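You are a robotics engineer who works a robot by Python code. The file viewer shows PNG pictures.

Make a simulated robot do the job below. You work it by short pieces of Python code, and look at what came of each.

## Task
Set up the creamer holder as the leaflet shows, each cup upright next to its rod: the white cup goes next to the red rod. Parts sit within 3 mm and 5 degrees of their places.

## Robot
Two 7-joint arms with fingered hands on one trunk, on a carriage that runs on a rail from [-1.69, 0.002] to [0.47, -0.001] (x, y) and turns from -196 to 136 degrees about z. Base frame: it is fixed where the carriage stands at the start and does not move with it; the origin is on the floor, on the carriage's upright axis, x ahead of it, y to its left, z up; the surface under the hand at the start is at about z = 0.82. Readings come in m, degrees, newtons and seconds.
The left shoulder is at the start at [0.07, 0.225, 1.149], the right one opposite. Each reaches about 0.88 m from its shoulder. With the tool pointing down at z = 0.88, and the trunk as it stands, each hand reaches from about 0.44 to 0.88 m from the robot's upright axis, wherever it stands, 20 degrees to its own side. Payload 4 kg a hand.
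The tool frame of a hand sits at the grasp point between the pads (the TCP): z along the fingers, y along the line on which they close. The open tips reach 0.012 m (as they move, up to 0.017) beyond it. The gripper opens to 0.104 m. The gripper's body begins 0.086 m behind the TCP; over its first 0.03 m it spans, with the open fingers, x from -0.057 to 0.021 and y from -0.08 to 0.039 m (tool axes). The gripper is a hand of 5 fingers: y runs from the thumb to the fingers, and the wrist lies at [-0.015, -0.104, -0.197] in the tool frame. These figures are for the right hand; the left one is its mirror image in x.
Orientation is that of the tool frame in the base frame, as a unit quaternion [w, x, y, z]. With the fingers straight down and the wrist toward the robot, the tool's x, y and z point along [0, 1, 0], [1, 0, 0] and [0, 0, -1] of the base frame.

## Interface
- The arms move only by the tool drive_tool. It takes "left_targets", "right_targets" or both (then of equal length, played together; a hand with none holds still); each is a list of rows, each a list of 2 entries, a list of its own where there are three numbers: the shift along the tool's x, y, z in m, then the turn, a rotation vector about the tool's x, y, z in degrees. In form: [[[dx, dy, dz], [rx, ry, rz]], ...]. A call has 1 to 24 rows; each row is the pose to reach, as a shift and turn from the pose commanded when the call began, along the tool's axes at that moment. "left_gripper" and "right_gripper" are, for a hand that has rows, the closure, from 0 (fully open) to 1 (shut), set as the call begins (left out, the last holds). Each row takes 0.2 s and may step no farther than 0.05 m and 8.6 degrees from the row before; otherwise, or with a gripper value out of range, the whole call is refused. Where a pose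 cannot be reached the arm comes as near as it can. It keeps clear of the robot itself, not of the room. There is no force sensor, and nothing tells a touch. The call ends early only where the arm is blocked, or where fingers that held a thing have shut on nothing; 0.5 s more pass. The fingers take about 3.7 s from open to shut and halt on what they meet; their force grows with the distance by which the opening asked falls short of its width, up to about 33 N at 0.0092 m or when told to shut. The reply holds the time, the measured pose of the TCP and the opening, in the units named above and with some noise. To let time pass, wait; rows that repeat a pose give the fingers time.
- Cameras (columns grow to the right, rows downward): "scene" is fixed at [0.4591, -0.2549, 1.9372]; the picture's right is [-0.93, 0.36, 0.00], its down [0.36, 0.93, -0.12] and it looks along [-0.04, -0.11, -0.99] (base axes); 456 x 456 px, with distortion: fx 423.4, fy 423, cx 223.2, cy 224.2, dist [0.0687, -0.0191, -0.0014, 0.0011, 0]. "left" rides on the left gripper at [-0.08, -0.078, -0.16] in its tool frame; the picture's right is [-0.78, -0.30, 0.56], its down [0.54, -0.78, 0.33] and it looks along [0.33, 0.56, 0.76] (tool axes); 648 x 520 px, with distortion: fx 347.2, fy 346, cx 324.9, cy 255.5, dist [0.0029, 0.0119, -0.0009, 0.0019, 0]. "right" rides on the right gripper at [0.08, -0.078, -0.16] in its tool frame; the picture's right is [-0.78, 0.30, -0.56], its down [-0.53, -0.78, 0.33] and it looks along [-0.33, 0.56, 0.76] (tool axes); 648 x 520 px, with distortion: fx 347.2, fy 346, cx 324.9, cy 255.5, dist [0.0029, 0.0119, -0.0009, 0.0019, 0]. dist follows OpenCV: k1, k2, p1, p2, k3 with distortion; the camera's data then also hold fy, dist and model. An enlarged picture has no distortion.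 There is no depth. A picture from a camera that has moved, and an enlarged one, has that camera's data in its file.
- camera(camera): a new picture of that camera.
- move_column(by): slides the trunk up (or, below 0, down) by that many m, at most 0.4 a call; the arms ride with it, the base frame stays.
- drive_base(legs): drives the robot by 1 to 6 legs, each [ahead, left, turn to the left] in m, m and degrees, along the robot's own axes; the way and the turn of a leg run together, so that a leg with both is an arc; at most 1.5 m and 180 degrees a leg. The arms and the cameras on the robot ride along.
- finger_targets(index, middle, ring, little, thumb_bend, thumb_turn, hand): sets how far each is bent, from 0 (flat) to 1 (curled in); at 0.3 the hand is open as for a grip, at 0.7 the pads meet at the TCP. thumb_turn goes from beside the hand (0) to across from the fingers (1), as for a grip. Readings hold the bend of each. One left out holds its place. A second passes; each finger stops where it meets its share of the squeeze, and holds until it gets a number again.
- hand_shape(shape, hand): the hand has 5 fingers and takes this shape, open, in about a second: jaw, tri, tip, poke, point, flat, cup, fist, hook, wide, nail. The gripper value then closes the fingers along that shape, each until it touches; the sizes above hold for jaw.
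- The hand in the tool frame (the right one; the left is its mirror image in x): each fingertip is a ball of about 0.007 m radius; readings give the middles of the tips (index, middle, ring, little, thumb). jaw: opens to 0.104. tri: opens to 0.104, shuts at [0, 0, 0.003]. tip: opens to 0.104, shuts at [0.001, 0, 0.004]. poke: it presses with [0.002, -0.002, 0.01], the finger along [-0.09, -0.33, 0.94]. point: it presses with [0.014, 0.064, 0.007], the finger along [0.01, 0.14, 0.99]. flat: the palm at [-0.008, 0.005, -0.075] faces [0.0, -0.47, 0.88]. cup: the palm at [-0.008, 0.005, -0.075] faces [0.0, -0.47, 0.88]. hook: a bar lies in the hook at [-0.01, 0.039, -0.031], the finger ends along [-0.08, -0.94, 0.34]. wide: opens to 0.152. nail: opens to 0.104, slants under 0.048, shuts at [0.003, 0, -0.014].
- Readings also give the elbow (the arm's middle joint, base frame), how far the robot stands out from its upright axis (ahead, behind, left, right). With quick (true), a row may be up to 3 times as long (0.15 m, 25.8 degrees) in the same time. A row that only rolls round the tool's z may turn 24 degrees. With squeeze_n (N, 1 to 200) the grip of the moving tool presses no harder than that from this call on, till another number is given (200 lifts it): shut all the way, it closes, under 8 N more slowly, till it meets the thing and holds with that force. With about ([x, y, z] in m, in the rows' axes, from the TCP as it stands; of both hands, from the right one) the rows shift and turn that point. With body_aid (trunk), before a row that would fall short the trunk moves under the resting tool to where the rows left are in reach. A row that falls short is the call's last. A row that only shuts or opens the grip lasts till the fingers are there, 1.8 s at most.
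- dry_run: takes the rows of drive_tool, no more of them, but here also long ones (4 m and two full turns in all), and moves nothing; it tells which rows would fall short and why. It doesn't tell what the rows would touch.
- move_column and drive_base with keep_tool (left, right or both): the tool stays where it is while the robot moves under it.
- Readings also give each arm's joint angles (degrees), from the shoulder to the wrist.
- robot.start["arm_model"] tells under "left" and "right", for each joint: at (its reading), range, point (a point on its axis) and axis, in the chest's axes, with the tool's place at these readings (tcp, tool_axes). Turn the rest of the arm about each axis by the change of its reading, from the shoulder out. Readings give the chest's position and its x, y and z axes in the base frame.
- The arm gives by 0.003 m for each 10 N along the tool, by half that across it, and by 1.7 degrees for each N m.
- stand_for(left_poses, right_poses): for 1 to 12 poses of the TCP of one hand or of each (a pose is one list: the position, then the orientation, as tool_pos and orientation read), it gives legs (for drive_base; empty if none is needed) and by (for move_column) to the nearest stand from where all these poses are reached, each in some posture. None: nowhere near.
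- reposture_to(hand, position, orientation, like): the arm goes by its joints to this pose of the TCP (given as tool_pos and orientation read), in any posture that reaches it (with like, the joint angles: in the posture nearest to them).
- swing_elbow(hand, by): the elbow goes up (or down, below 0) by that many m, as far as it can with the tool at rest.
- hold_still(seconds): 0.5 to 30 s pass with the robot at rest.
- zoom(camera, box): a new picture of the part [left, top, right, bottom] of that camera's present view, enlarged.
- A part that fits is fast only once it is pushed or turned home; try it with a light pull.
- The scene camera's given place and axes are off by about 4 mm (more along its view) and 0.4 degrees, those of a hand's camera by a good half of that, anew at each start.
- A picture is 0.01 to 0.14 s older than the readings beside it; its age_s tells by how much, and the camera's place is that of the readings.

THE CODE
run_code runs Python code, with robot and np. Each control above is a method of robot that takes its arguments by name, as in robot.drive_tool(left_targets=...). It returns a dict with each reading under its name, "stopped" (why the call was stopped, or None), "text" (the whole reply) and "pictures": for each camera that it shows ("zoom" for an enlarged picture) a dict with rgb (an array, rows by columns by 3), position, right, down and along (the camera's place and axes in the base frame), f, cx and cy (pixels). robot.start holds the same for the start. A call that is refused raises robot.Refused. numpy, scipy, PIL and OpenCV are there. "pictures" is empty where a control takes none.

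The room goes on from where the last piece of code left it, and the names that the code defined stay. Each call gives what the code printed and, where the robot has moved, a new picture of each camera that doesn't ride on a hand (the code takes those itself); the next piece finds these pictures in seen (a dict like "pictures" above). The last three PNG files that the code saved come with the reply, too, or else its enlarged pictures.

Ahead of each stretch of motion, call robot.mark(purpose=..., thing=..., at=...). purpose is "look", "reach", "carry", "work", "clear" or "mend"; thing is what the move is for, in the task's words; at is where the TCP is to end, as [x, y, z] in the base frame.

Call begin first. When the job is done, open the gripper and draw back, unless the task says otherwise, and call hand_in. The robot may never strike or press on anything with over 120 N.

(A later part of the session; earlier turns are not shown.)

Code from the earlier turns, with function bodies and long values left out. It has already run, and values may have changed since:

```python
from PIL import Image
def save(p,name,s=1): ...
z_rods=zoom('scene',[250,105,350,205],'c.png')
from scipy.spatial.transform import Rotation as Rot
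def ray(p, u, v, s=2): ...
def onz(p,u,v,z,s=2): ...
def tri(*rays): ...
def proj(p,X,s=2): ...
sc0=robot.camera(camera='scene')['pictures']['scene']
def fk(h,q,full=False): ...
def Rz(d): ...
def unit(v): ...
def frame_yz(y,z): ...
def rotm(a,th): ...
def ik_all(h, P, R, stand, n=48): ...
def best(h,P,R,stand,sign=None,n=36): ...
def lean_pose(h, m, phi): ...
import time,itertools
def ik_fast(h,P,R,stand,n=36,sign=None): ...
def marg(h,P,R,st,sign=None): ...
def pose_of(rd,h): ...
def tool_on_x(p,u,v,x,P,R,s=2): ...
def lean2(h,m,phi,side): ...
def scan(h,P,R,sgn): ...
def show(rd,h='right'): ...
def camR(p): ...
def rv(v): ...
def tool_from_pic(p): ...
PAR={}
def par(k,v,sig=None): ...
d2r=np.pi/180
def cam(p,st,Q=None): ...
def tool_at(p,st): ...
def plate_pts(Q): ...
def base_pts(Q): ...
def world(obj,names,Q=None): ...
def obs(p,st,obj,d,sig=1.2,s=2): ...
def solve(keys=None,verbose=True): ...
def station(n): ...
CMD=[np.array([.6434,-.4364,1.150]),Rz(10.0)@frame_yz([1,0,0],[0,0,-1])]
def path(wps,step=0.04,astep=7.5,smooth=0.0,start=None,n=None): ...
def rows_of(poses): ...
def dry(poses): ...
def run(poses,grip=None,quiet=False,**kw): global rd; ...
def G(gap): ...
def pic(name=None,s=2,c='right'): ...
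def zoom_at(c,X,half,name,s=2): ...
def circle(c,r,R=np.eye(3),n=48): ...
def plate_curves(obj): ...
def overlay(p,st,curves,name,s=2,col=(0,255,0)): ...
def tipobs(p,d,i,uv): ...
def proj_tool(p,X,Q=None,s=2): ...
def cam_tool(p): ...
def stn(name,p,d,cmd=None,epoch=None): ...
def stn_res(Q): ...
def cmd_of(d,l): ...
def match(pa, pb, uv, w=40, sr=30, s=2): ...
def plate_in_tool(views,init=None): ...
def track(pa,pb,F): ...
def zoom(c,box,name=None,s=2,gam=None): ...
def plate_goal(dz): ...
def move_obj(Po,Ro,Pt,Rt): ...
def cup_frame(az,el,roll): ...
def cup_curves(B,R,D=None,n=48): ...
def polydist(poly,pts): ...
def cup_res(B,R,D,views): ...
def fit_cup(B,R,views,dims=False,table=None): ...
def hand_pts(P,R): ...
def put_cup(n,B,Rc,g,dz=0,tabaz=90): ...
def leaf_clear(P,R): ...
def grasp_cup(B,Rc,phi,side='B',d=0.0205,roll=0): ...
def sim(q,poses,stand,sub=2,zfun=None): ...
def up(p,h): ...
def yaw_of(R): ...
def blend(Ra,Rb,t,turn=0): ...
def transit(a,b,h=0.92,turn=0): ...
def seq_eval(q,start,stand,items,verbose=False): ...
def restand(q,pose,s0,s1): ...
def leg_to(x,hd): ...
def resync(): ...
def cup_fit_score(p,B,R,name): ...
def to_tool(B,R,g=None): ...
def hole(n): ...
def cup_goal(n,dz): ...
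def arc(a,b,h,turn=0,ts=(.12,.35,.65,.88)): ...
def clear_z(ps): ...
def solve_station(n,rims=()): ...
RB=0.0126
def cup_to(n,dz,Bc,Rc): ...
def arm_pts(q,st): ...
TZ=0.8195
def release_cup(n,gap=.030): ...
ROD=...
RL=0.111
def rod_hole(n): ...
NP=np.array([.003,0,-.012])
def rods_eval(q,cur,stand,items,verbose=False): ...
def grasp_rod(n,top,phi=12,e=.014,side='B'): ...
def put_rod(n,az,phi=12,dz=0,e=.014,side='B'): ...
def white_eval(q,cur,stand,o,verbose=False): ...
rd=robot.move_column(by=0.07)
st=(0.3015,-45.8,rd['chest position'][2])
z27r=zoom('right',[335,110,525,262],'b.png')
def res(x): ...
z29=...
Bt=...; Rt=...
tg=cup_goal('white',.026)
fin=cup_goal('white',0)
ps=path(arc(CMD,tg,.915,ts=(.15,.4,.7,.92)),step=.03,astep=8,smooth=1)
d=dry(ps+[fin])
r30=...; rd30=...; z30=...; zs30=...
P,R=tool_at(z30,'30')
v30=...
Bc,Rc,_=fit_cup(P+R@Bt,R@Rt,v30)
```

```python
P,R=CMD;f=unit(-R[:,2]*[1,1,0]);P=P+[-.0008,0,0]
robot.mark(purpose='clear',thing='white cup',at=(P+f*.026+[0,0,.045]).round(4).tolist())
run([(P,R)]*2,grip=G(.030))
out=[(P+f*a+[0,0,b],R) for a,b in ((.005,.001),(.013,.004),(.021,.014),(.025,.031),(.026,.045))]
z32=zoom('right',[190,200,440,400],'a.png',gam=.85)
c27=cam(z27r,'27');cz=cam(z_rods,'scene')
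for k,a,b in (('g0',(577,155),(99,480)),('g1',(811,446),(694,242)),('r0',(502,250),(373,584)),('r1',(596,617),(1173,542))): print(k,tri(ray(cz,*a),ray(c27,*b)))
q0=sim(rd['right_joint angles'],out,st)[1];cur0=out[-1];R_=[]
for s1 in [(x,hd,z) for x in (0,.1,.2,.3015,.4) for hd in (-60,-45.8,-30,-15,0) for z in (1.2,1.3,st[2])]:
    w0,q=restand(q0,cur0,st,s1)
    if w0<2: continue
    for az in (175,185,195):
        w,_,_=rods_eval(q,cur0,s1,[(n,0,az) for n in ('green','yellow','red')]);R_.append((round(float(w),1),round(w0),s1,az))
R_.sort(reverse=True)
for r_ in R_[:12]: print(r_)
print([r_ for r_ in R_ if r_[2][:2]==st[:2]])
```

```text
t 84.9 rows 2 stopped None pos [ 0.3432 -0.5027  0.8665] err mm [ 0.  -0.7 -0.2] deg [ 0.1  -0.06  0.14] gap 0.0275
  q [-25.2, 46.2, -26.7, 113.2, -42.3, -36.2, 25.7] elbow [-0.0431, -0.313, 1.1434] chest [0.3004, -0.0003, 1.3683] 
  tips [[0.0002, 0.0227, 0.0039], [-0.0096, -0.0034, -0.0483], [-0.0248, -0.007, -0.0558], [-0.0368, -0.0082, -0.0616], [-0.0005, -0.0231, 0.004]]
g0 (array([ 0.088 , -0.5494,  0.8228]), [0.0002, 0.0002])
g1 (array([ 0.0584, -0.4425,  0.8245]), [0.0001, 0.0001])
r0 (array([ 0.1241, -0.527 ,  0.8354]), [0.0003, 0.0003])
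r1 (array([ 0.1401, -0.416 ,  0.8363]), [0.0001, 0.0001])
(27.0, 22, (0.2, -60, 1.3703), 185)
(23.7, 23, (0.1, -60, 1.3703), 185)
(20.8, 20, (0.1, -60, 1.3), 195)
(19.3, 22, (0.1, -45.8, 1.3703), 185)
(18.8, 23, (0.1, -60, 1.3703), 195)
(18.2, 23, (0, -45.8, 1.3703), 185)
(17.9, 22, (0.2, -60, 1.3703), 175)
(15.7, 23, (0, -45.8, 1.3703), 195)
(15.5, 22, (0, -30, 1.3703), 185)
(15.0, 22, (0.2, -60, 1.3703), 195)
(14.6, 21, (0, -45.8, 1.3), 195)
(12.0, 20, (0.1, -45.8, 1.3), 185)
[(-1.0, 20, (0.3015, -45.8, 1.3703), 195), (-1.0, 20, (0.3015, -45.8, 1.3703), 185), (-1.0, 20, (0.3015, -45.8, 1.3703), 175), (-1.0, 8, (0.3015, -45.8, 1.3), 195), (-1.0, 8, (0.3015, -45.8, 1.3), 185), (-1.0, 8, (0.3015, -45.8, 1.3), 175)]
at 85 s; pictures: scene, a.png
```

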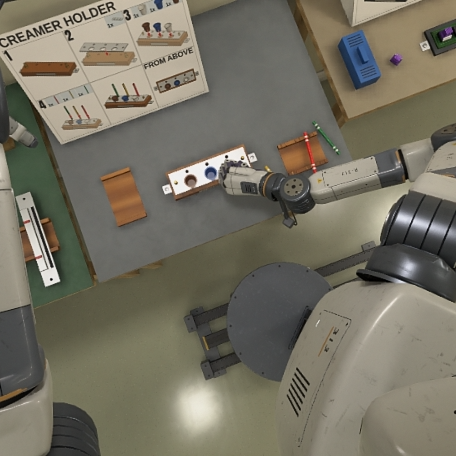

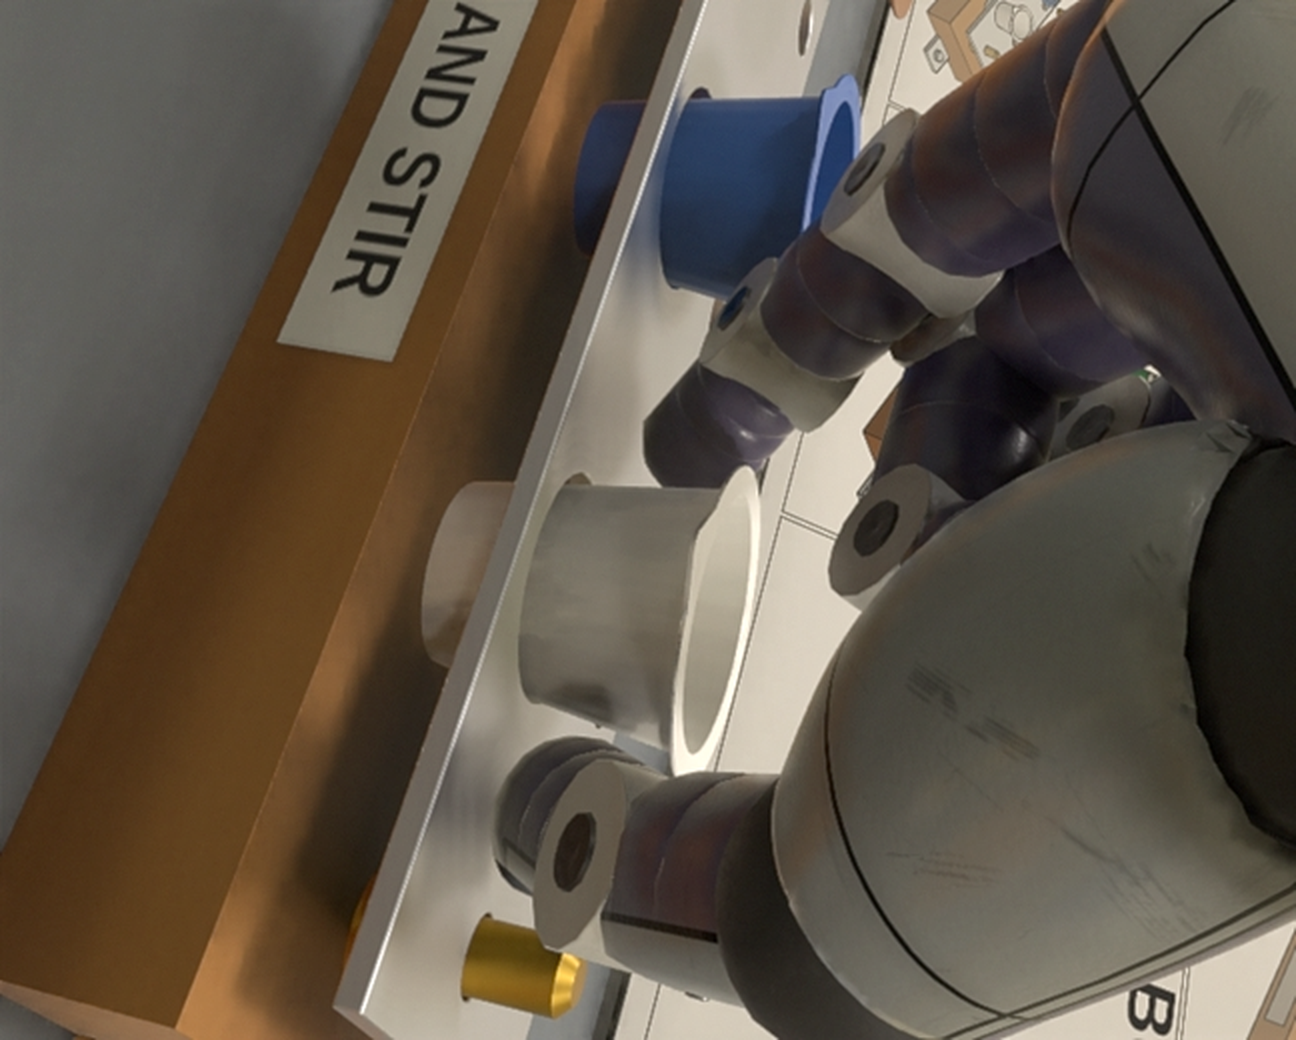

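```python
def segd(a,b,c,d):
    A=np.linspace(a,b,40);B=np.linspace(c,d,25);return np.linalg.norm(A[:,None]-B[None],axis=2).min()
def los_left(stand):
    p,r,pts,axs=fk('left',rd['left_joint angles'],True);T=lambda X:Rz(stand[1])@X+[stand[0],0,stand[2]];o=np.array(sc0['position'])
    S=[(pts[1],pts[3]),(pts[3],pts[5]),(pts[5],p),(pts[6],p+r@[-.086,-.088,-.17]),(np.array([0,0,0.]),np.array([0,0,.3]))]
    return min(segd(o,rod_hole(n),T(a),T(b)) for a,b in S for n in ('green','red'))
R_=[];t=time.time()
for s1 in [(x,hd,z) for x in (-.1,-.05,0,.05,.1,.15,.2,.25,.3015) for hd in (-82,-75,-68,-60,-53,-45.8,-38,-30,-22,-15,-8,0) for z in (1.31,st[2],1.42)]:
    L=los_left(s1)
    if L<.075: continue
    w0,q=restand(q0,cur0,st,s1)
    if w0<2: continue
    w,_,_=rods_eval(q,cur0,s1,[(n,0,185) for n in ('green','yellow','red')]);R_.append((round(float(w),1),round(w0),s1,round(float(L),3)))
R_.sort(reverse=True);print(time.time()-t)
for r_ in R_[:16]: print(r_)
```

```text
7.600371360778809
(25.2, 24, (0, -45.8, 1.42), 0.109)
(20.8, 23, (0.05, -53, 1.3703), 0.085)
(19.3, 22, (0.2, -38, 1.42), 0.095)
(18.2, 23, (0, -45.8, 1.3703), 0.107)
(17.6, 23, (0.05, -60, 1.3703), 0.103)
(17.2, 23, (-0.05, -38, 1.3703), 0.094)
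(16.1, 24, (-0.05, -38, 1.42), 0.107)
(15.5, 24, (0, -38, 1.42), 0.078)
(15.0, 23, (0, -53, 1.3703), 0.131)
(14.8, 23, (-0.1, -38, 1.3703), 0.123)
(14.1, 23, (-0.05, -45.8, 1.3703), 0.155)
(10.8, 22, (0, -60, 1.3703), 0.147)
(10.1, 21, (0.05, -53, 1.31), 0.084)
(9.7, 21, (0.1, -68, 1.31), 0.081)
(9.6, 19, (-0.1, 0, 1.31), 0.15)
(9.0, 21, (0, -45.8, 1.31), 0.105)
at 85 s; pictures: none, as the robot has not moved
```

```python
def rods_eval(q,cur,stand,items,verbose=False,phi=12,phi2=12):
    worst=99
    for n,top,az in items:
        g=grasp_rod(n,top,phi);pt=put_rod(n,az,phi2)
        for tgt,h in ((g,.92),(pt,.98)):
            w,q,Qs=sim(q,path(arc(cur,up(tgt,.04),h)+[tgt],start=cur,step=.08,astep=15),stand);cur=up(tgt,.04)
            pts=arm_pts(q,stand)[0]
            if verbose: print('  ',n,round(w),q.round(),pts[3].round(3),pts[5].round(3),'leaf',leaf_clear(*tgt).min().round(3))
            worst=min(worst,w)
            if w<0: return -1,q,cur
    return worst,q,cur
for x in (0.0,0.02,-0.03):
    s1=(x,-45.8,st[2]);c=(cur0[0]+[x-st[0],0,0],cur0[1])
    print(x,[[round(rods_eval(q0,c,s1,[(n,0,az) for n in ('green','yellow','red')],phi=10,phi2=p2)[0]) for p2 in (0,12,25,40)] for az in (175,185,195)])
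s1=(0,-45.8,st[2]);rods_eval(q0,(cur0[0]+[-st[0],0,0],cur0[1]),s1,[(n,0,185) for n in ('green','yellow','red')],True);
```

```text
0.0 [[15, 4, 0, 12], [18, -1, 7, 17], [15, 2, 6, 18]]
0.02 [[17, 5, -1, 12], [0, 3, 6, 18], [18, 2, 6, 18]]
-0.03 [[9, 3, -1, 11], [10, 17, 10, 14], [-1, 3, 18, 18]]
   green 18 [ 22.  50. -49.  70. 103. -53. -71.] [-0.223 -0.453  1.162] [-0.    -0.618  1.001] leaf 0.241
   green 19 [ 23.   0. -24.  50.  43.  11.  51.] [-0.003 -0.312  1.065] [ 0.261 -0.449  0.945] leaf 0.173
   yellow 22 [ 48.  35. -86.  65. 111. -38. -57.] [-0.092 -0.488  1.178] [ 0.167 -0.554  1.001] leaf 0.197
   yellow 25 [ 14.   3. -17.  63.  17.   5.  73.] [-0.052 -0.286  1.044] [ 0.206 -0.449  0.945] leaf 0.174
   red 3 [  74.   50. -138.   85.   54.    9.   39.] [-0.143 -0.537  1.293] [ 0.015 -0.554  1.014] leaf 0.236
   red 9 [  6.   7. -14.  73. -21.   4. 112.] [-0.101 -0.271  1.036] [ 0.151 -0.448  0.945] leaf 0.174
at 85 s; pictures: none, as the robot has not moved
```

```python
def put_rod(n,az,phi=12,dz=0,e=.014,side='B'):
    R=lean2('right',[np.cos(az*d2r),np.sin(az*d2r)],90-phi,'A' if side=='B' else 'B');return rod_hole(n)+[0,0,-.0145+RL-e+dz]-R@NP,R
g=grasp_rod('green',0);print(g[1].T@unit(ROD['green'][1]-ROD['green'][0]),put_rod('green',180)[1].T@[0,0,-1],yaw_of(g[1])[0],yaw_of(put_rod('green',180)[1])[0],hand_pts(*put_rod('green',180))[[17,19]])
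def rods_eval(q,cur,stand,items,verbose=False,phi=12,phi2=12):
    worst=99
    for n,top,az in items:
        g=grasp_rod(n,top,phi);pt=put_rod(n,az,phi2)
        for tgt,h in ((g,.92),(pt,.98)):
            w,q,Qs=sim(q,path(arc(cur,up(tgt,.04),h)+[tgt],start=cur,step=.06,astep=12),stand);cur=up(tgt,.04)
            pts=arm_pts(q,stand)[0]
            if verbose: print('  ',n,round(w),q.round(),pts[3].round(3),pts[5].round(3),'leaf',leaf_clear(*tgt).min().round(3),'min|J6|',np.abs(Qs[:,5]).min().round() if len(Qs) else 0)
            worst=min(worst,w)
            if w<0: return -1,q,cur
    return worst,q,cur
R_=[];t=time.time()
for s1 in [(x,hd,z) for x in (-.3,-.2,-.1,0,.1,.2,.3015) for hd in (-60,-45.8,-30,-15,0,15) for z in (1.2,1.29,st[2])]:
    L=los_left(s1)
    if L<.075: continue
    w0,q=restand(q0,cur0,st,s1)
    if w0<2: continue
    for az in (160,175):
      for top in (0,1):
        w,_,_=rods_eval(q,cur0,s1,[(n,top,az) for n in ('green','yellow','red')]);R_.append((round(float(w),1),round(w0),s1,az,top,round(float(L),3)))
R_.sort(reverse=True);print(time.time()-t)
for r_ in R_[:20]: print(r_)
```

```text
[0.9781 0.     0.2079] [0.9781 0.     0.2079] 16.006356116506687 90.0 [[ 0.2793 -0.6247  0.8763]
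 [ 0.2768 -0.6407  0.98  ]]
12.52287220954895
(17.7, 16, (-0.2, 0, 1.2), 160, 0, 0.197)
(13.8, 14, (-0.2, 15, 1.2), 160, 0, 0.32)
(13.6, 18, (-0.2, -15, 1.2), 160, 0, 0.154)
(13.2, 17, (-0.3, 15, 1.2), 160, 0, 0.352)
(11.9, 17, (0, -45.8, 1.2), 160, 0, 0.101)
(11.2, 20, (-0.3, 15, 1.29), 160, 1, 0.337)
(10.3, 19, (0, -60, 1.2), 160, 0, 0.152)
(9.8, 17, (-0.3, 15, 1.2), 175, 1, 0.352)
(9.8, 14, (-0.2, 15, 1.2), 175, 0, 0.32)
(8.9, 12, (-0.1, 0, 1.2), 175, 0, 0.177)
(8.9, 12, (-0.1, 0, 1.2), 160, 0, 0.177)
(8.6, 17, (-0.3, 15, 1.2), 160, 1, 0.352)
(8.6, 16, (-0.2, 0, 1.2), 175, 0, 0.197)
(8.4, 18, (-0.1, 0, 1.29), 160, 0, 0.154)
(7.9, 17, (0, -45.8, 1.2), 175, 0, 0.101)
(7.3, 19, (-0.1, -45.8, 1.2), 160, 0, 0.166)
(7.2, 16, (-0.1, 15, 1.29), 160, 0, 0.293)
(7.1, 18, (-0.3, 0, 1.2), 160, 0, 0.256)
(7.1, 13, (0, 0, 1.29), 160, 0, 0.169)
(5.4, 7, (-0.1, 15, 1.2), 175, 0, 0.315)
at 85 s; pictures: none, as the robot has not moved
```

```python
gp=up(grasp_rod('green',0),.06);R_=[];t=time.time()
for s1 in [(x,hd,z) for x in (-.25,-.15,-.05,.05,.15) for hd in (-45.8,-30,-15,0,15) for z in (1.15,1.22,1.29,st[2])]:
    L=los_left(s1)
    if L<.075 or marg('right',*put_rod('green',175,5),s1)[0]<10: continue
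    o=ik_fast('right',*gp,s1,n=18)
    if o is None: continue
    for i in np.where(o[0]>14)[0]:
        w,_,_=rods_eval(o[1][i],gp,s1,[(n,0,175) for n in ('green','yellow','red')])
        if w>10: R_.append((round(float(w),1),s1,o[1][i].round().tolist(),round(float(L),3)))
R_.sort(reverse=True);print(time.time()-t)
for r_ in R_[:16]: print(r_,[round(rods_eval(r_[2],gp,r_[1],[(n,0,175) for n in ('green','yellow','red')],phi=p1,phi2=p2)[0]) for p1,p2 in ((0,0),(0,12),(12,30))])
```

```text
24.814045906066895
(27.7, (-0.25, 0, 1.22), [22.0, 107.0, -71.0, 99.0, -7.0, 27.0, 97.0], 0.22) [7, 5, 24]
(24.6, (-0.15, 0, 1.29), [-16.0, 108.0, -65.0, 98.0, 51.0, 37.0, 38.0], 0.161) [-1, -1, 24]
(24.1, (0.15, -30, 1.29), [-22.0, 108.0, -57.0, 98.0, 22.0, 41.0, 40.0], 0.089) [-1, -1, -1]
(23.2, (-0.05, 0, 1.29), [-0.0, 108.0, -93.0, 100.0, 53.0, 46.0, 26.0], 0.156) [20, 20, 23]
(21.9, (0.15, -15, 1.29), [3.0, 107.0, -102.0, 95.0, 40.0, 52.0, 21.0], 0.155) [13, 17, 22]
(21.8, (-0.15, 15, 1.29), [-42.0, 17.0, 75.0, 94.0, -97.0, 88.0, 119.0], 0.293) [21, 21, 21]
(21.5, (-0.05, 0, 1.3703), [-35.0, 17.0, 62.0, 89.0, -103.0, 87.0, 107.0], 0.136) [21, 24, 21]
(20.6, (-0.15, 15, 1.3703), [-42.0, 18.0, 65.0, 83.0, -95.0, 77.0, 110.0], 0.274) [-1, 18, 19]
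(18.4, (-0.15, -15, 1.22), [8.0, 103.0, -51.0, 104.0, -25.0, 28.0, 108.0], 0.113) [-1, 0, 16]
(18.1, (-0.25, 0, 1.15), [66.0, 113.0, -92.0, 103.0, -47.0, 41.0, 133.0], 0.23) [3, 3, 12]
(18.0, (-0.25, 0, 1.15), [29.0, 115.0, -70.0, 103.0, -17.0, 33.0, 110.0], 0.23) [2, 2, 17]
(17.9, (-0.15, -15, 1.29), [-11.0, 29.0, 37.0, 97.0, -112.0, 92.0, 130.0], 0.112) [16, 19, 17]
(17.8, (0.15, -30, 1.22), [-1.0, 117.0, -70.0, 106.0, 12.0, 43.0, 50.0], 0.079) [14, 15, 14]
(17.8, (-0.05, 15, 1.3703), [-41.0, 9.0, 79.0, 81.0, -100.0, 89.0, 99.0], 0.278) [15, 16, 18]
(17.5, (-0.05, 0, 1.22), [-47.0, 23.0, 72.0, 107.0, -90.0, 93.0, 125.0], 0.173) [14, 14, 13]
(17.4, (0.05, 0, 1.3703), [-46.0, 14.0, 65.0, 85.0, -94.0, 86.0, 96.0], 0.18) [14, 16, 17]
at 85 s; pictures: none, as the robot has not moved
```

```python
for s1,q in (((-0.05,0,st[2]),[-35,17,62,89,-103,87,107]),((-0.05,0,1.29),[0,108,-93,100,53,46,26]),((-0.05,0,1.3),[-40,20,66,97,-96,90,115]),((-0.03,-10,st[2]),[-30,20,55,89,-103,87,107])):
    print(s1,los_left(s1));q=sim(q,[gp,gp],s1)[1];print(q.round());rods_eval(q,gp,s1,[(n,0,175) for n in ('green','yellow','red')],True)
    print('restand keep',restand(q0,cur0,st,s1))
    rel=Rz(s1[1]-st[1])@(cur0[0]-[st[0],0,0])+[s1[0],0,0];print('ride along',rel)
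```

```text
(-0.05, 0, 1.3703) 0.1361455035021048
[ -35.   17.   62.   89. -103.   87.  107.]
   green 26 [ -31.   17.   59.   77. -105.   82.   99.] [-0.135 -0.341  1.09 ] [-0.    -0.618  1.001] leaf 0.241 min|J6| 82.0
   green 22 [  9.  25.  46.  52. -88.  83.  -5.] [ 0.084 -0.38   1.074] [ 0.268 -0.625  0.98 ] leaf 0.114 min|J6| 83.0
   yellow 32 [ -17.   16.   43.   84. -118.   76.  115.] [-0.059 -0.334  1.057] [ 0.167 -0.554  1.001] leaf 0.197 min|J6| 76.0
   yellow 27 [  1.  22.  50.  60. -86.  86.  -3.] [ 0.04  -0.368  1.062] [ 0.213 -0.625  0.98 ] leaf 0.141 min|J6| 83.0
   red 27 [ -31.    7.   58.   93. -113.   68.  124.] [-0.144 -0.282  1.078] [ 0.015 -0.554  1.014] leaf 0.236 min|J6| 68.0
   red 25 [ -6.  20.  55.  66. -83.  89.  -3.] [ 0.    -0.357  1.057] [ 0.158 -0.625  0.98 ] leaf 0.176 min|J6| 74.0
restand keep (np.float64(20.649933259494844), array([-20.012 ,  39.1026, -10.1225, 111.5834, -27.9136, -67.7032,  26.2613]))
ride along [ 0.321  -0.3013  0.9117]
(-0.05, 0, 1.29) 0.15551529756723345
[ -0. 108. -93. 100.  53.  46.  26.]
   green 35 [  1.  98. -94.  92.  55.  45.  24.] [ 0.018 -0.565  1.316] [-0.    -0.618  1.001] leaf 0.241 min|J6| 45.0
   green 24 [ 26.  79. -74.  70.  36.  55. -46.] [ 0.063 -0.555  1.216] [ 0.268 -0.625  0.98 ] leaf 0.114 min|J6| 47.0
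   yellow 37 [  2.  93. -66.  98.  28.  17.  53.] [ 0.028 -0.566  1.29 ] [ 0.167 -0.554  1.001] leaf 0.197 min|J6| 17.0
   yellow 30 [ 36.  85. -95.  77.  46.  60. -56.] [ 0.049 -0.562  1.248] [ 0.213 -0.625  0.98 ] leaf 0.141 min|J6| 19.0
   red 31 [  23.  102. -109.  106.   85.   34.   11.] [-0.006 -0.562  1.334] [ 0.015 -0.554  1.014] leaf 0.236 min|J6| 33.0
   red 23 [  41.   89. -107.   82.   50.   65.  -62.] [ 0.031 -0.565  1.268] [ 0.158 -0.625  0.98 ] leaf 0.176 min|J6| 33.0
restand keep (np.float64(16.389781568115936), array([-20.9816,  45.3141,  -4.9756, 124.1848, -18.712 , -77.4075,  20.5941]))
ride along [ 0.321  -0.3013  0.9117]
(-0.05, 0, 1.3) 0.1529278453924768
[-41.  19.  65.  99. -97.  90. 116.]
   green 23 [ -37.   18.   61.   90. -101.   85.  108.] [-0.165 -0.346  1.041] [-0.    -0.618  1.001] leaf 0.241 min|J6| 85.0
   green 20 [  5.  25.  45.  68. -86.  81.   9.] [ 0.06  -0.382  1.   ] [ 0.268 -0.625  0.98 ] leaf 0.114 min|J6| 81.0
   yellow 31 [ -23.   21.   42.   97. -113.   79.  127.] [-0.088 -0.359  1.006] [ 0.167 -0.554  1.001] leaf 0.197 min|J6| 79.0
   yellow 25 [ -2.  22.  51.  75. -84.  85.  10.] [ 0.021 -0.369  0.991] [ 0.213 -0.625  0.98 ] leaf 0.141 min|J6| 85.0
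   red 28 [ -37.    9.   60.  105. -110.   72.  135.] [-0.173 -0.294  1.028] [ 0.015 -0.554  1.014] leaf 0.236 min|J6| 72.0
   red 25 [ -9.  20.  56.  80. -82.  89.  10.] [-0.016 -0.356  0.987] [ 0.158 -0.625  0.98 ] leaf 0.176 min|J6| 77.0
restand keep (np.float64(17.243917055389275), array([-20.9928,  44.5621,  -5.7127, 122.7561, -19.9002, -76.1866,  21.2599]))
ride along [ 0.321  -0.3013  0.9117]
(-0.03, -10, 1.3703) 0.04909197538928462
[ -29.   21.   52.   90. -106.   87.  109.]
   green 26 [ -26.   21.   48.   79. -108.   82.  101.] [-0.145 -0.344  1.082] [-0.    -0.618  1.001] leaf 0.241 min|J6| 82.0
   green 21 [ 16.  22.  34.  50. -90.  82.  -5.] [ 0.078 -0.386  1.076] [ 0.268 -0.625  0.98 ] leaf 0.114 min|J6| 82.0
   yellow 32 [ -11.   18.   32.   84. -121.   77.  117.] [-0.063 -0.337  1.052] [ 0.167 -0.554  1.001] leaf 0.197 min|J6| 77.0
   yellow 26 [  7.  21.  38.  60. -87.  85.  -3.] [ 0.033 -0.373  1.061] [ 0.213 -0.625  0.98 ] leaf 0.141 min|J6| 83.0
   red 29 [ -28.   11.   48.   94. -116.   68.  127.] [-0.154 -0.287  1.071] [ 0.015 -0.554  1.014] leaf 0.236 min|J6| 68.0
   red 27 [ -0.  20.  42.  66. -84.  88.  -2.] [-0.009 -0.362  1.055] [ 0.158 -0.625  0.98 ] leaf 0.176 min|J6| 74.0
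restand keep (np.float64(20.972659158964348), array([-10.274 ,  34.4777, -18.8975, 109.5253, -29.4051, -65.9244,  18.9277]))
ride along [ 0.2831 -0.3612  0.9117]
at 85 s; pictures: none, as the robot has not moved
```

```python
out2=out[:4]+[(out[4][0]+[0,.002,.008],out[4][1]),(out[4][0]+[0,.003,.025],out[4][1])]
run(out2,quiet=True)
gg=grasp_rod('green',0)
robot.mark(purpose='reach',thing='green rod',at=gg[0].round(4).tolist())
lg=leg_to(-0.05,0);print(lg)
rd=robot.drive_base(legs=[lg]);show(rd)
st=(rd['chest position'][0],rd['robot x, y, heading'][2],rd['chest position'][2])
gp=up(gg,.11);qg=sim([-35,17,62,89,-103,87,107],[gp,gp],st)[1];print(qg)
for t in np.linspace(0,1,11):
    p,r=fk('right',np.array(rd['right_joint angles'])*(1-t)+qg*t);P=Rz(st[1])@p+[st[0],0,st[2]];print(P,round(clear_z([(P,Rz(st[1])@r)]),3))
zs33=zoom('scene',[160,122,260,222],'a.png');zs33r=zoom('scene',[250,105,350,205],'b.png')
```

```text
t 86.6 rows 6 stopped None pos [ 0.3442 -0.4743  0.9373] err mm [ 0.1 -1.2  0.6] deg [ 0.1  -0.06  0.14] gap 0.0275
[-0.33277010600710666, -0.1405675962251469, 45.8]
t 89.8 stopped None
  tool_pos [0.3182, -0.2967, 0.9371]
  orientation [0.379, 0.374, 0.833, -0.15]
  finger_gap 0.0275
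  bend [0.57, 0.93, 0.95, 0.96, 0.6, 1.0]
  fingertips [[0.0002, 0.0227, 0.0039], [-0.0088, -0.004, -0.0471], [-0.0248, -0.007, -0.0558], [-0.0359, -0.0076, -0.0615], [-0.0005, -0.0231, 0.004]]
  joint angles [-29.1, 52.1, -26.3, 128.7, -36.2, -47.3, 20.5]
  elbow [-0.0669, -0.4877, 1.172]
  base [-0.0556, 0.0006, 0.3] chest [-0.0513, 0.0007, 1.3687]
[ -37.6786   17.4623   65.7151   96.1356 -100.4482   90.5539  112.9893]
[ 0.3195 -0.2969  0.9364] 0.925
[ 0.3696 -0.3009  0.9676] 0.951
[ 0.4023 -0.3126  0.996 ] 0.972
[ 0.4184 -0.3314  1.0154] 0.981
[ 0.4192 -0.357   1.0221] 0.989
[ 0.4049 -0.3894  1.0157] 0.992
[ 0.3745 -0.4272  0.9985] 0.975
[ 0.3265 -0.4668  0.975 ] 0.953
[ 0.2602 -0.5028  0.9506] 0.931
[ 0.1778 -0.5279  0.931 ] 0.915
[ 0.0847 -0.5361  0.9211] 0.91
at 90 s; pictures: scene, a.png, b.png
```

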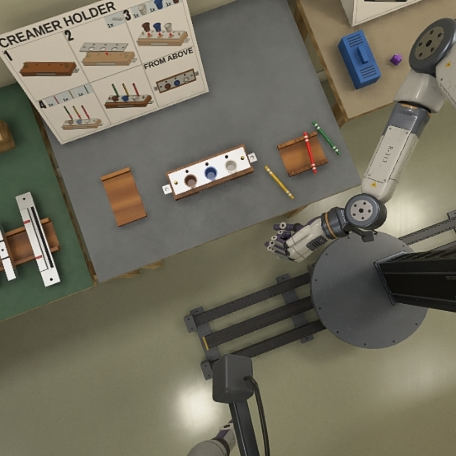

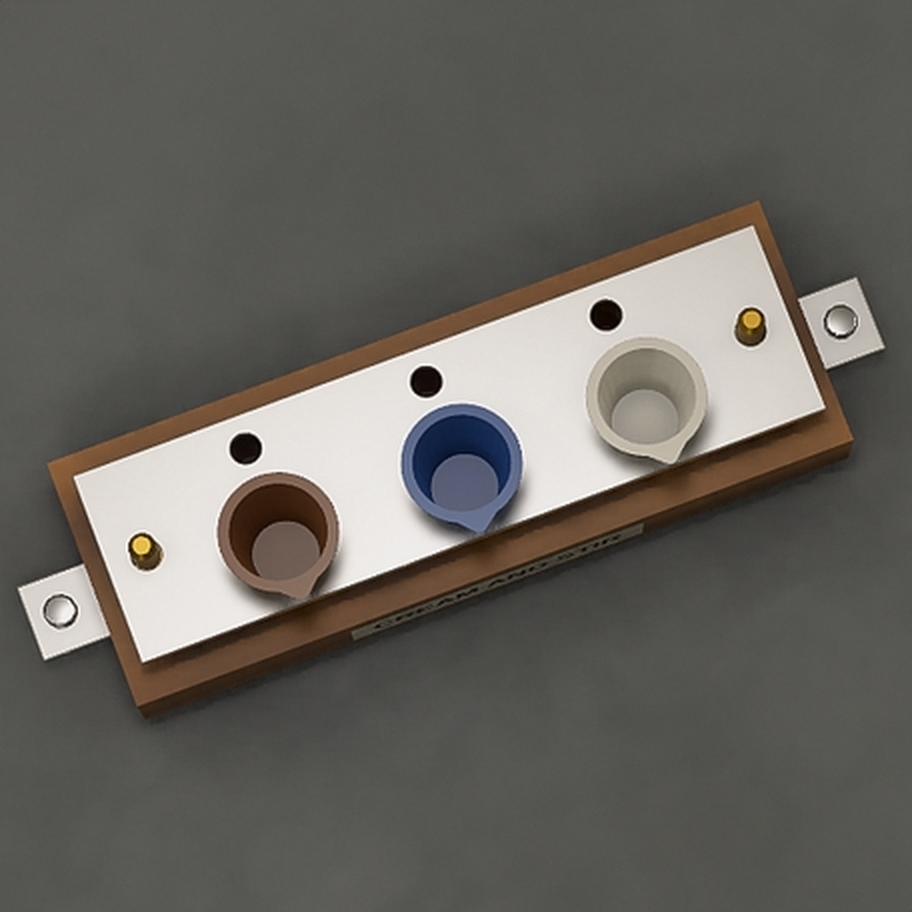

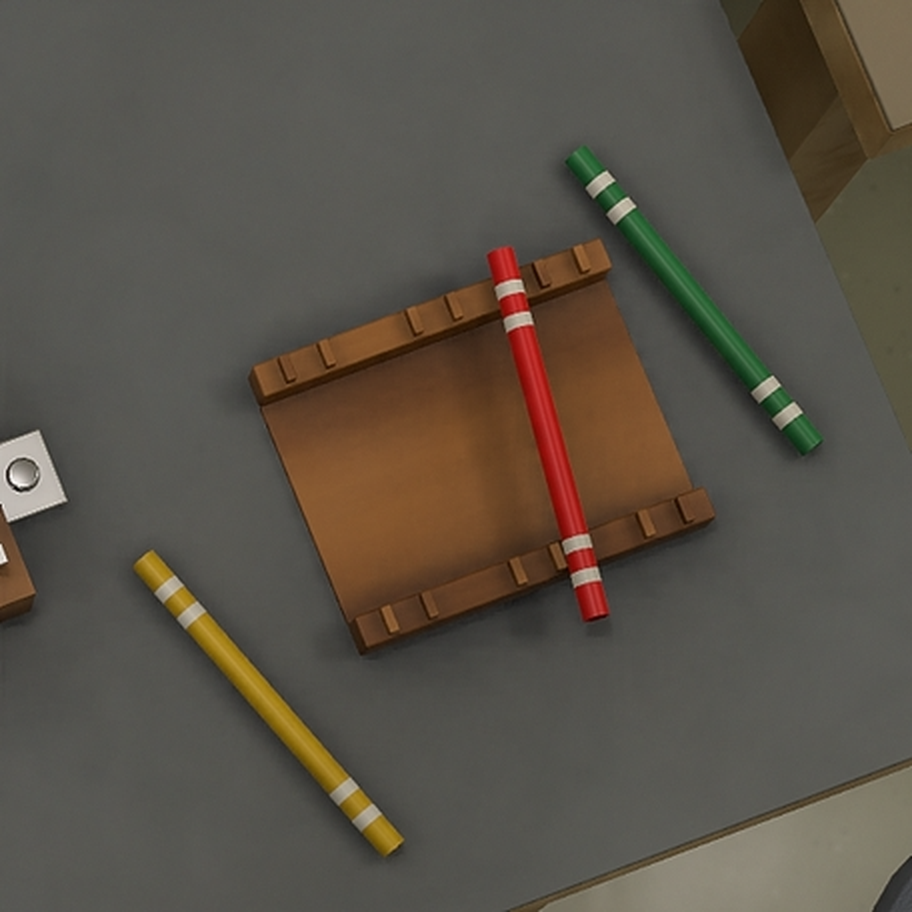

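```python
ROD['green']=[np.array([.0883,-.5492,TZ+.004]),np.array([.0580,-.4427,TZ+.004])]
gg=grasp_rod('green',0,10,e=.0105);gp=up(gg,.10)
qq=Rot.from_matrix(gp[1]).as_quat();rd=robot.hand_shape(shape='nail',hand='right')
rd=robot.reposture_to(hand='right',position=gp[0].tolist(),orientation=[qq[3],qq[0],qq[1],qq[2]],like=qg.round(1).tolist());show(rd)
P,R=pose_of(rd,'right');print(P-gp[0],np.degrees(Rot.from_matrix(R@gp[1].T).as_rotvec()))
if np.linalg.norm(P-gp[0])<.004 and not rd['stopped']:
    CMD[:]=[gp[0].copy(),gp[1].copy()]
    run(path([up(gg,.022)],step=.012),grip=G(.018),squeeze_n=5);rd34=rd
z34=zoom('right',[130,170,430,410],'a.png',gam=.85);r34=pic('b.png');zs34=zoom_at('scene',gg[0]+[0,.03,0],45,'c.png')
```

```text
t 94.3 stopped None
  tool_pos [0.0844, -0.539, 0.9118]
  orientation [-0.07, 0.602, 0.794, 0.053]
  finger_gap 0.0987
  bend [0.3, 0.93, 0.95, 0.96, 0.34, 0.97]
  fingertips [[-0.0006, 0.058, 0.0017], [-0.0088, -0.004, -0.0471], [-0.0248, -0.007, -0.0558], [-0.0359, -0.0076, -0.0615], [0.0, -0.0606, 0.0014]]
  joint angles [-38.8, 17.5, 64.2, 95.4, -100.2, 86.8, 111.3]
  elbow [-0.1765, -0.3446, 1.1163]
  base [-0.0557, 0.0006, 0.3] chest [-0.0518, -0.0006, 1.3696]
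[-0.0013  0.0009  0.0006] [ 0.0669  0.0258 -0.2187]
t 96.4 rows 8 stopped None pos [ 0.0846 -0.5398  0.8338] err mm [-1.1  0.1  0.6] deg [ 0.07  0.01 -0.06] gap 0.0208
  q [-34.4, 17.3, 58.4, 82.8, -102.8, 80.2, 101.6] elbow [-0.1532, -0.3419, 1.0983] chest [-0.052, -0.0005, 1.3696] 
  tips [[0.0035, 0.0162, -0.0141], [-0.0087, -0.0038, -0.0477], [-0.0248, -0.007, -0.0558], [-0.0353, -0.0087, -0.0621], [0.0021, -0.0196, -0.0151]]
at 96 s; pictures: scene, a.png, b.png, c.png
```

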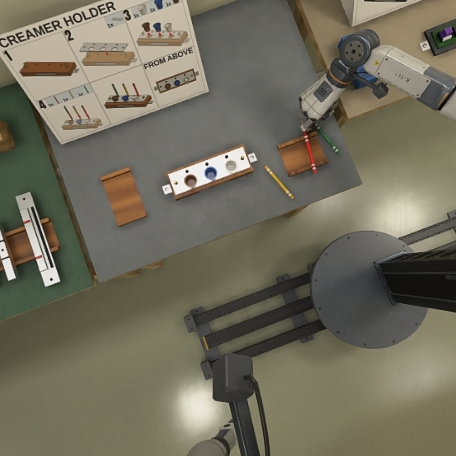

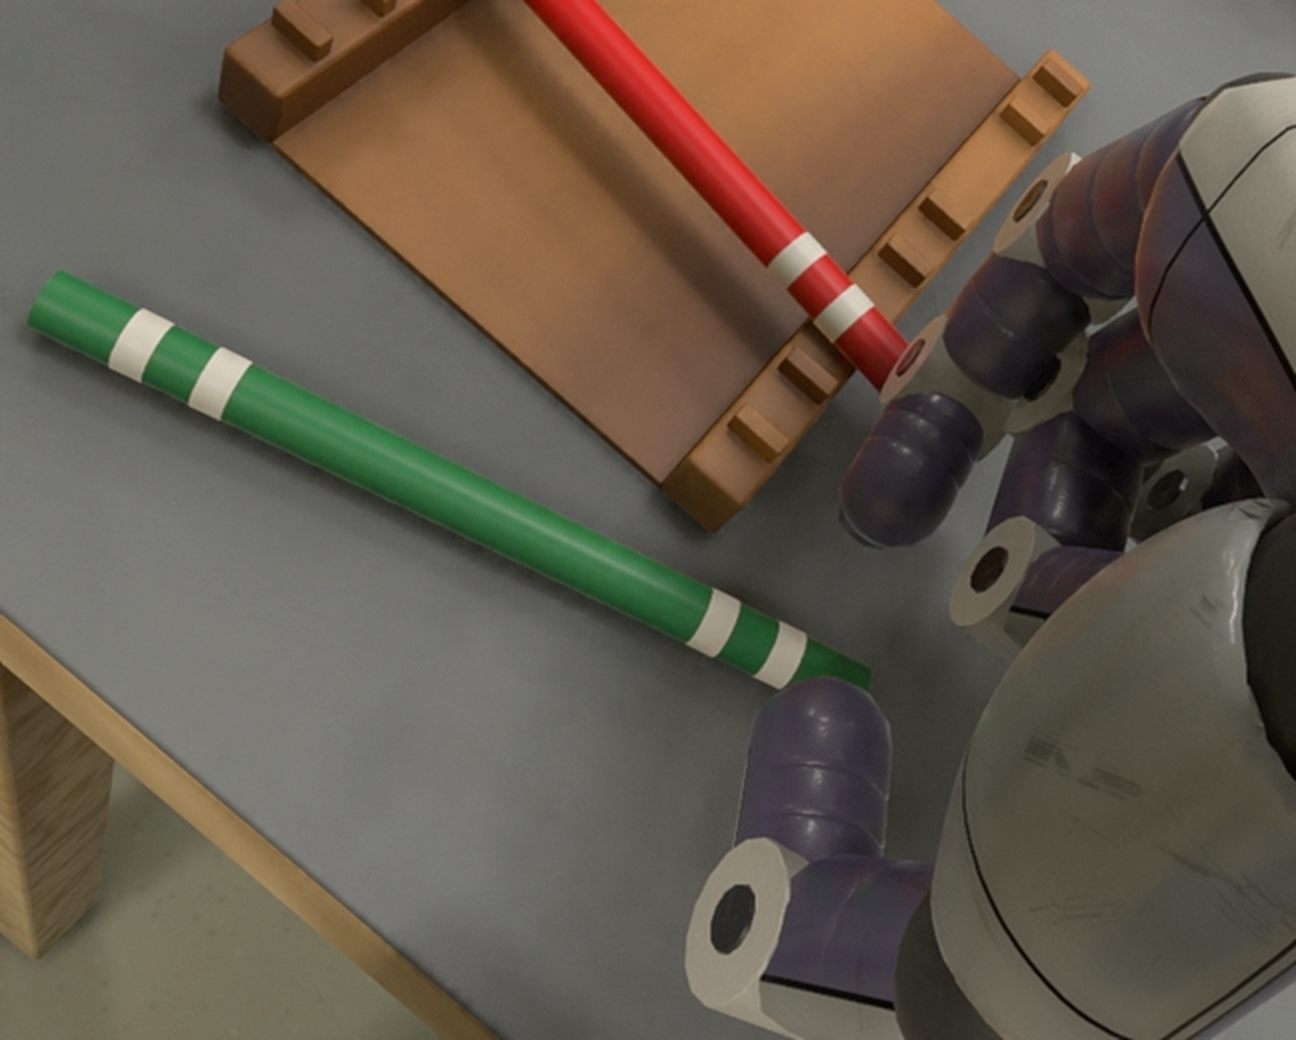

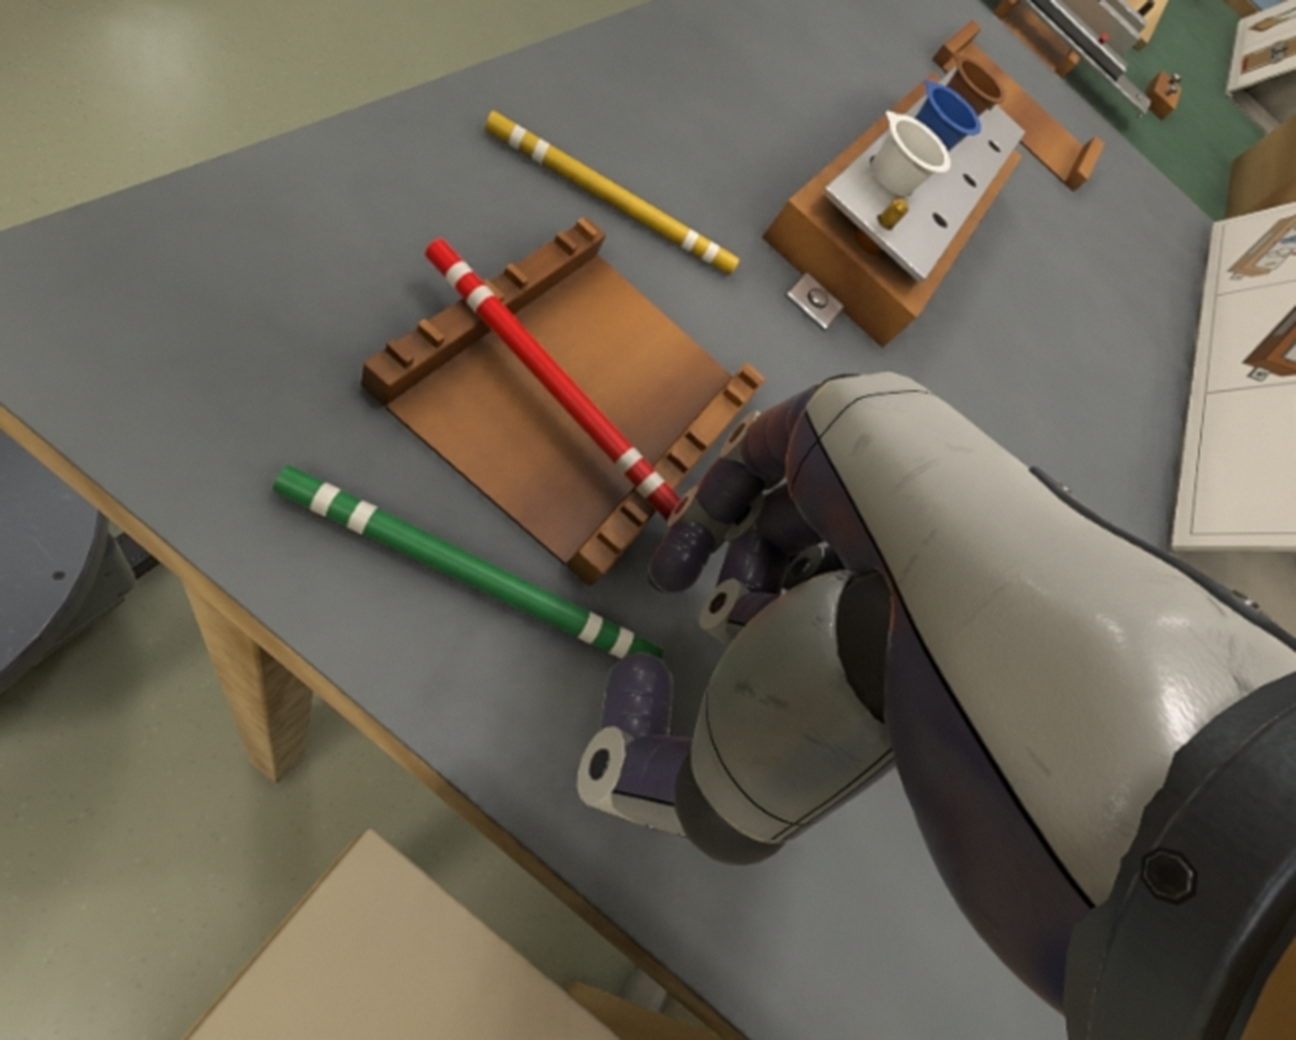

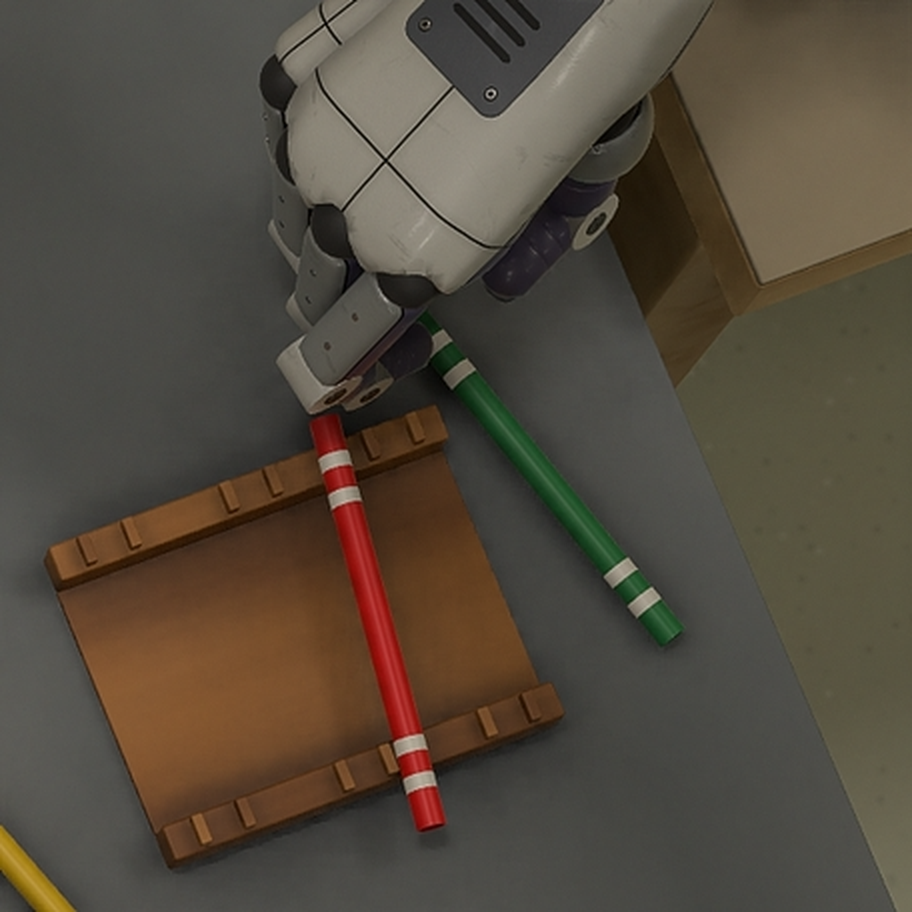

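```python
stn('34',z34,rd34,tuple(CMD),'e')
obs(r34,'34','plate5',dict(c1=(924,276),c2=(825,185),s1=(940,219),s2=(969,180),s3=(994,146)));obs(r34,'34','base',dict(b2=(916,317),b3=(790,201)))
obs(z34,'34','free',dict(k1=(1090,87),k2=(740,506)),sig=2.5)
RD=dict(r=.004,L=.111)
def mid(a,b): return (np.array(a,float)+b)/2
M34={'end':mid((59,269),(28,327)),'b1':mid((141,307),(108,366)),'b2':mid((175,323),(141,382)),'b3':mid((220,346),(187,404)),'b4':mid((252,361),(219,419)),'b5':mid((714,588),(686,643)),'b6':mid((741,602),(714,657)),'b7':mid((779,620),(753,676)),'b8':mid((807,634),(781,690))}
for k,v in (('g1',(671,637)),('gb1',(649,606)),('gb4',(618,567)),('gb5',(463,379))): par('pt_'+k,[.07,-.48,.8235]);obs(zs34,'scene','free',{k:v},sig=1.5)
obs(z34,'34','free',dict(g1=M34['end'],gb1=M34['b1'],gb4=M34['b4'],gb5=M34['b5']),sig=2)
t=time.time();solve(verbose=False);print(time.time()-t,[(k,PAR[k]) for k in ('mount','scene','base','plate5','pt_g1','pt_gb1','pt_gb4','pt_gb5','pt_k2','pt_red1')]);solve_station('34')
c=cam(z34,'34');zr=np.mean([PAR['pt_'+k][2] for k in ('g1','gb1','gb4','gb5')]);X={k:onz(c,*v,zr) for k,v in M34.items()}
a=unit(X['b8']-X['end']);print(zr,{k:round(float((v-X['end'])@a),4) for k,v in X.items()},(onz(c,871,669,zr)-X['end'])@a)
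def raydist(c,uv,A,a):
    o,d=ray(c,*uv);n=unit(np.cross(d,a));return (o-A)@n
print([round(float(raydist(c,uv,X['end'],a)),4) for uv in ((59,269),(28,327),(252,361),(219,419),(714,588),(686,643))])
P,R=tool_at(z34,'34')
for k,u1,u2 in (('DIP',(910,357),(370,394)),('PIP',(1030,200),(338,394)),('IP',(733,918),(597,221))):
    Y,e=tri(ray(c,*u1),ray(cam(zs34,'scene'),*u2));print(k,Y,e,R.T@(Y-P))
print(P,X['end'],a)
```

```text
23.733479738235474 [('mount', array([-0.0004,  0.0005,  0.0005, -0.0031,  0.004 ,  0.0002])), ('scene', array([-0.0016,  0.0013,  0.0041, -0.0006, -0.    , -0.0018])), ('base', array([ 0.399 , -0.5175,  0.8415, -0.0034])), ('plate5', array([ 0.3989, -0.5171,  0.8537,  0.0014,  0.0009, -0.0015])), ('pt_g1', array([ 0.0572, -0.4421,  0.8229])), ('pt_gb1', array([ 0.0598, -0.4519,  0.8236])), ('pt_gb4', array([ 0.0637, -0.4652,  0.8236])), ('pt_gb5', array([ 0.082 , -0.5272,  0.8232])), ('pt_k2', array([ 0.094 , -0.5216,  0.8311])), ('pt_red1', array([ 0.1242, -0.527 ,  0.8367]))]
station [ 0.0007 -0.001   0.0006  0.0002  0.     -0.001 ] res [ 0.8  1.3  1.1  1.1 -0.2  0.6  0.3 -0.2  0.1  0.1  0.   0.1 -1.5 -1.3 -0.2 -1.1 -0.2 -0.4  0.5  0.1  0.4  0.1 -0.6 -0.2 -0.2 -0.1  0.7 -1.1  0.6  0.1  0.
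 -0.9  0.9  0.6 -0.5] tool-cmd [-0.0003  0.0006  0.0003]
0.8233076827685397 {'end': 0.0, 'b1': 0.01, 'b2': 0.0142, 'b3': 0.02, 'b4': 0.0241, 'b5': 0.0887, 'b6': 0.0928, 'b7': 0.0986, 'b8': 0.1029} 0.11361296982191439
[-0.0039, 0.0038, -0.0041, 0.0039, -0.0041, 0.0039]
DIP [ 0.1156 -0.5251  0.8512] [0.0001, 0.0001] [ 0.0084  0.033  -0.0165]
PIP [ 0.1299 -0.5227  0.8724] [0.0001, 0.0001] [ 0.0105  0.0475 -0.0376]
IP [ 0.0443 -0.546   0.8549] [0.0001, 0.0001] [ 0.0084 -0.0413 -0.0204]
[ 0.0853 -0.5393  0.8334] [ 0.057  -0.4422  0.8233] [ 0.2801 -0.96    0.    ]
at 96 s; pictures: none, as the robot has not moved
```

```python
RL=.1129;ROD['green']=[X['end']+a*RL,X['end']]
BIAS=tool_at(z34,'34')[0]-CMD[0]
gpnt=ROD['green'][0]-a*.0102;Rg=Rz(-8)@lean2('right',a[:2],10,'B')
Pg=gpnt-Rg@[.003,-.0008,-.0095];print(Pg)
Pg[2]=0.8133
run([(Pg-BIAS+[0,0,.019],Rz(3)@Rg),(Pg-BIAS+[0,0,.016],Rg),(Pg-BIAS+[0,0,.010],Rg),(Pg-BIAS+[0,0,.004],Rg),(Pg-BIAS,Rg)],grip=G(.0145));rd35=rd
z35=zoom('right',[240,215,420,359],'a.png',gam=.75);z35b=zoom('right',[130,150,430,390],'b.png',gam=.85);zs35=zoom_at('scene',gg[0]+[0,.03,0],45,'c.png')
```

```text
[ 0.0868 -0.5419  0.8134]
t 97.8 rows 5 stopped None pos [ 0.0879 -0.5427  0.8141] err mm [ 0.8 -0.2  1.1] deg [ 0.18 -0.14 -0.06] gap 0.0137
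  q [-32.2, 14.7, 59.7, 80.6, -105.1, 76.2, 103.8] elbow [-0.1433, -0.3255, 1.0918] chest [-0.052, -0.0004, 1.3699] 
  tips [[0.0028, 0.0141, -0.013], [-0.0088, -0.0041, -0.047], [-0.0253, -0.0074, -0.0551], [-0.0363, -0.0085, -0.0622], [0.0018, -0.016, -0.0152]]
at 98 s; pictures: scene, a.png, b.png, c.png
```

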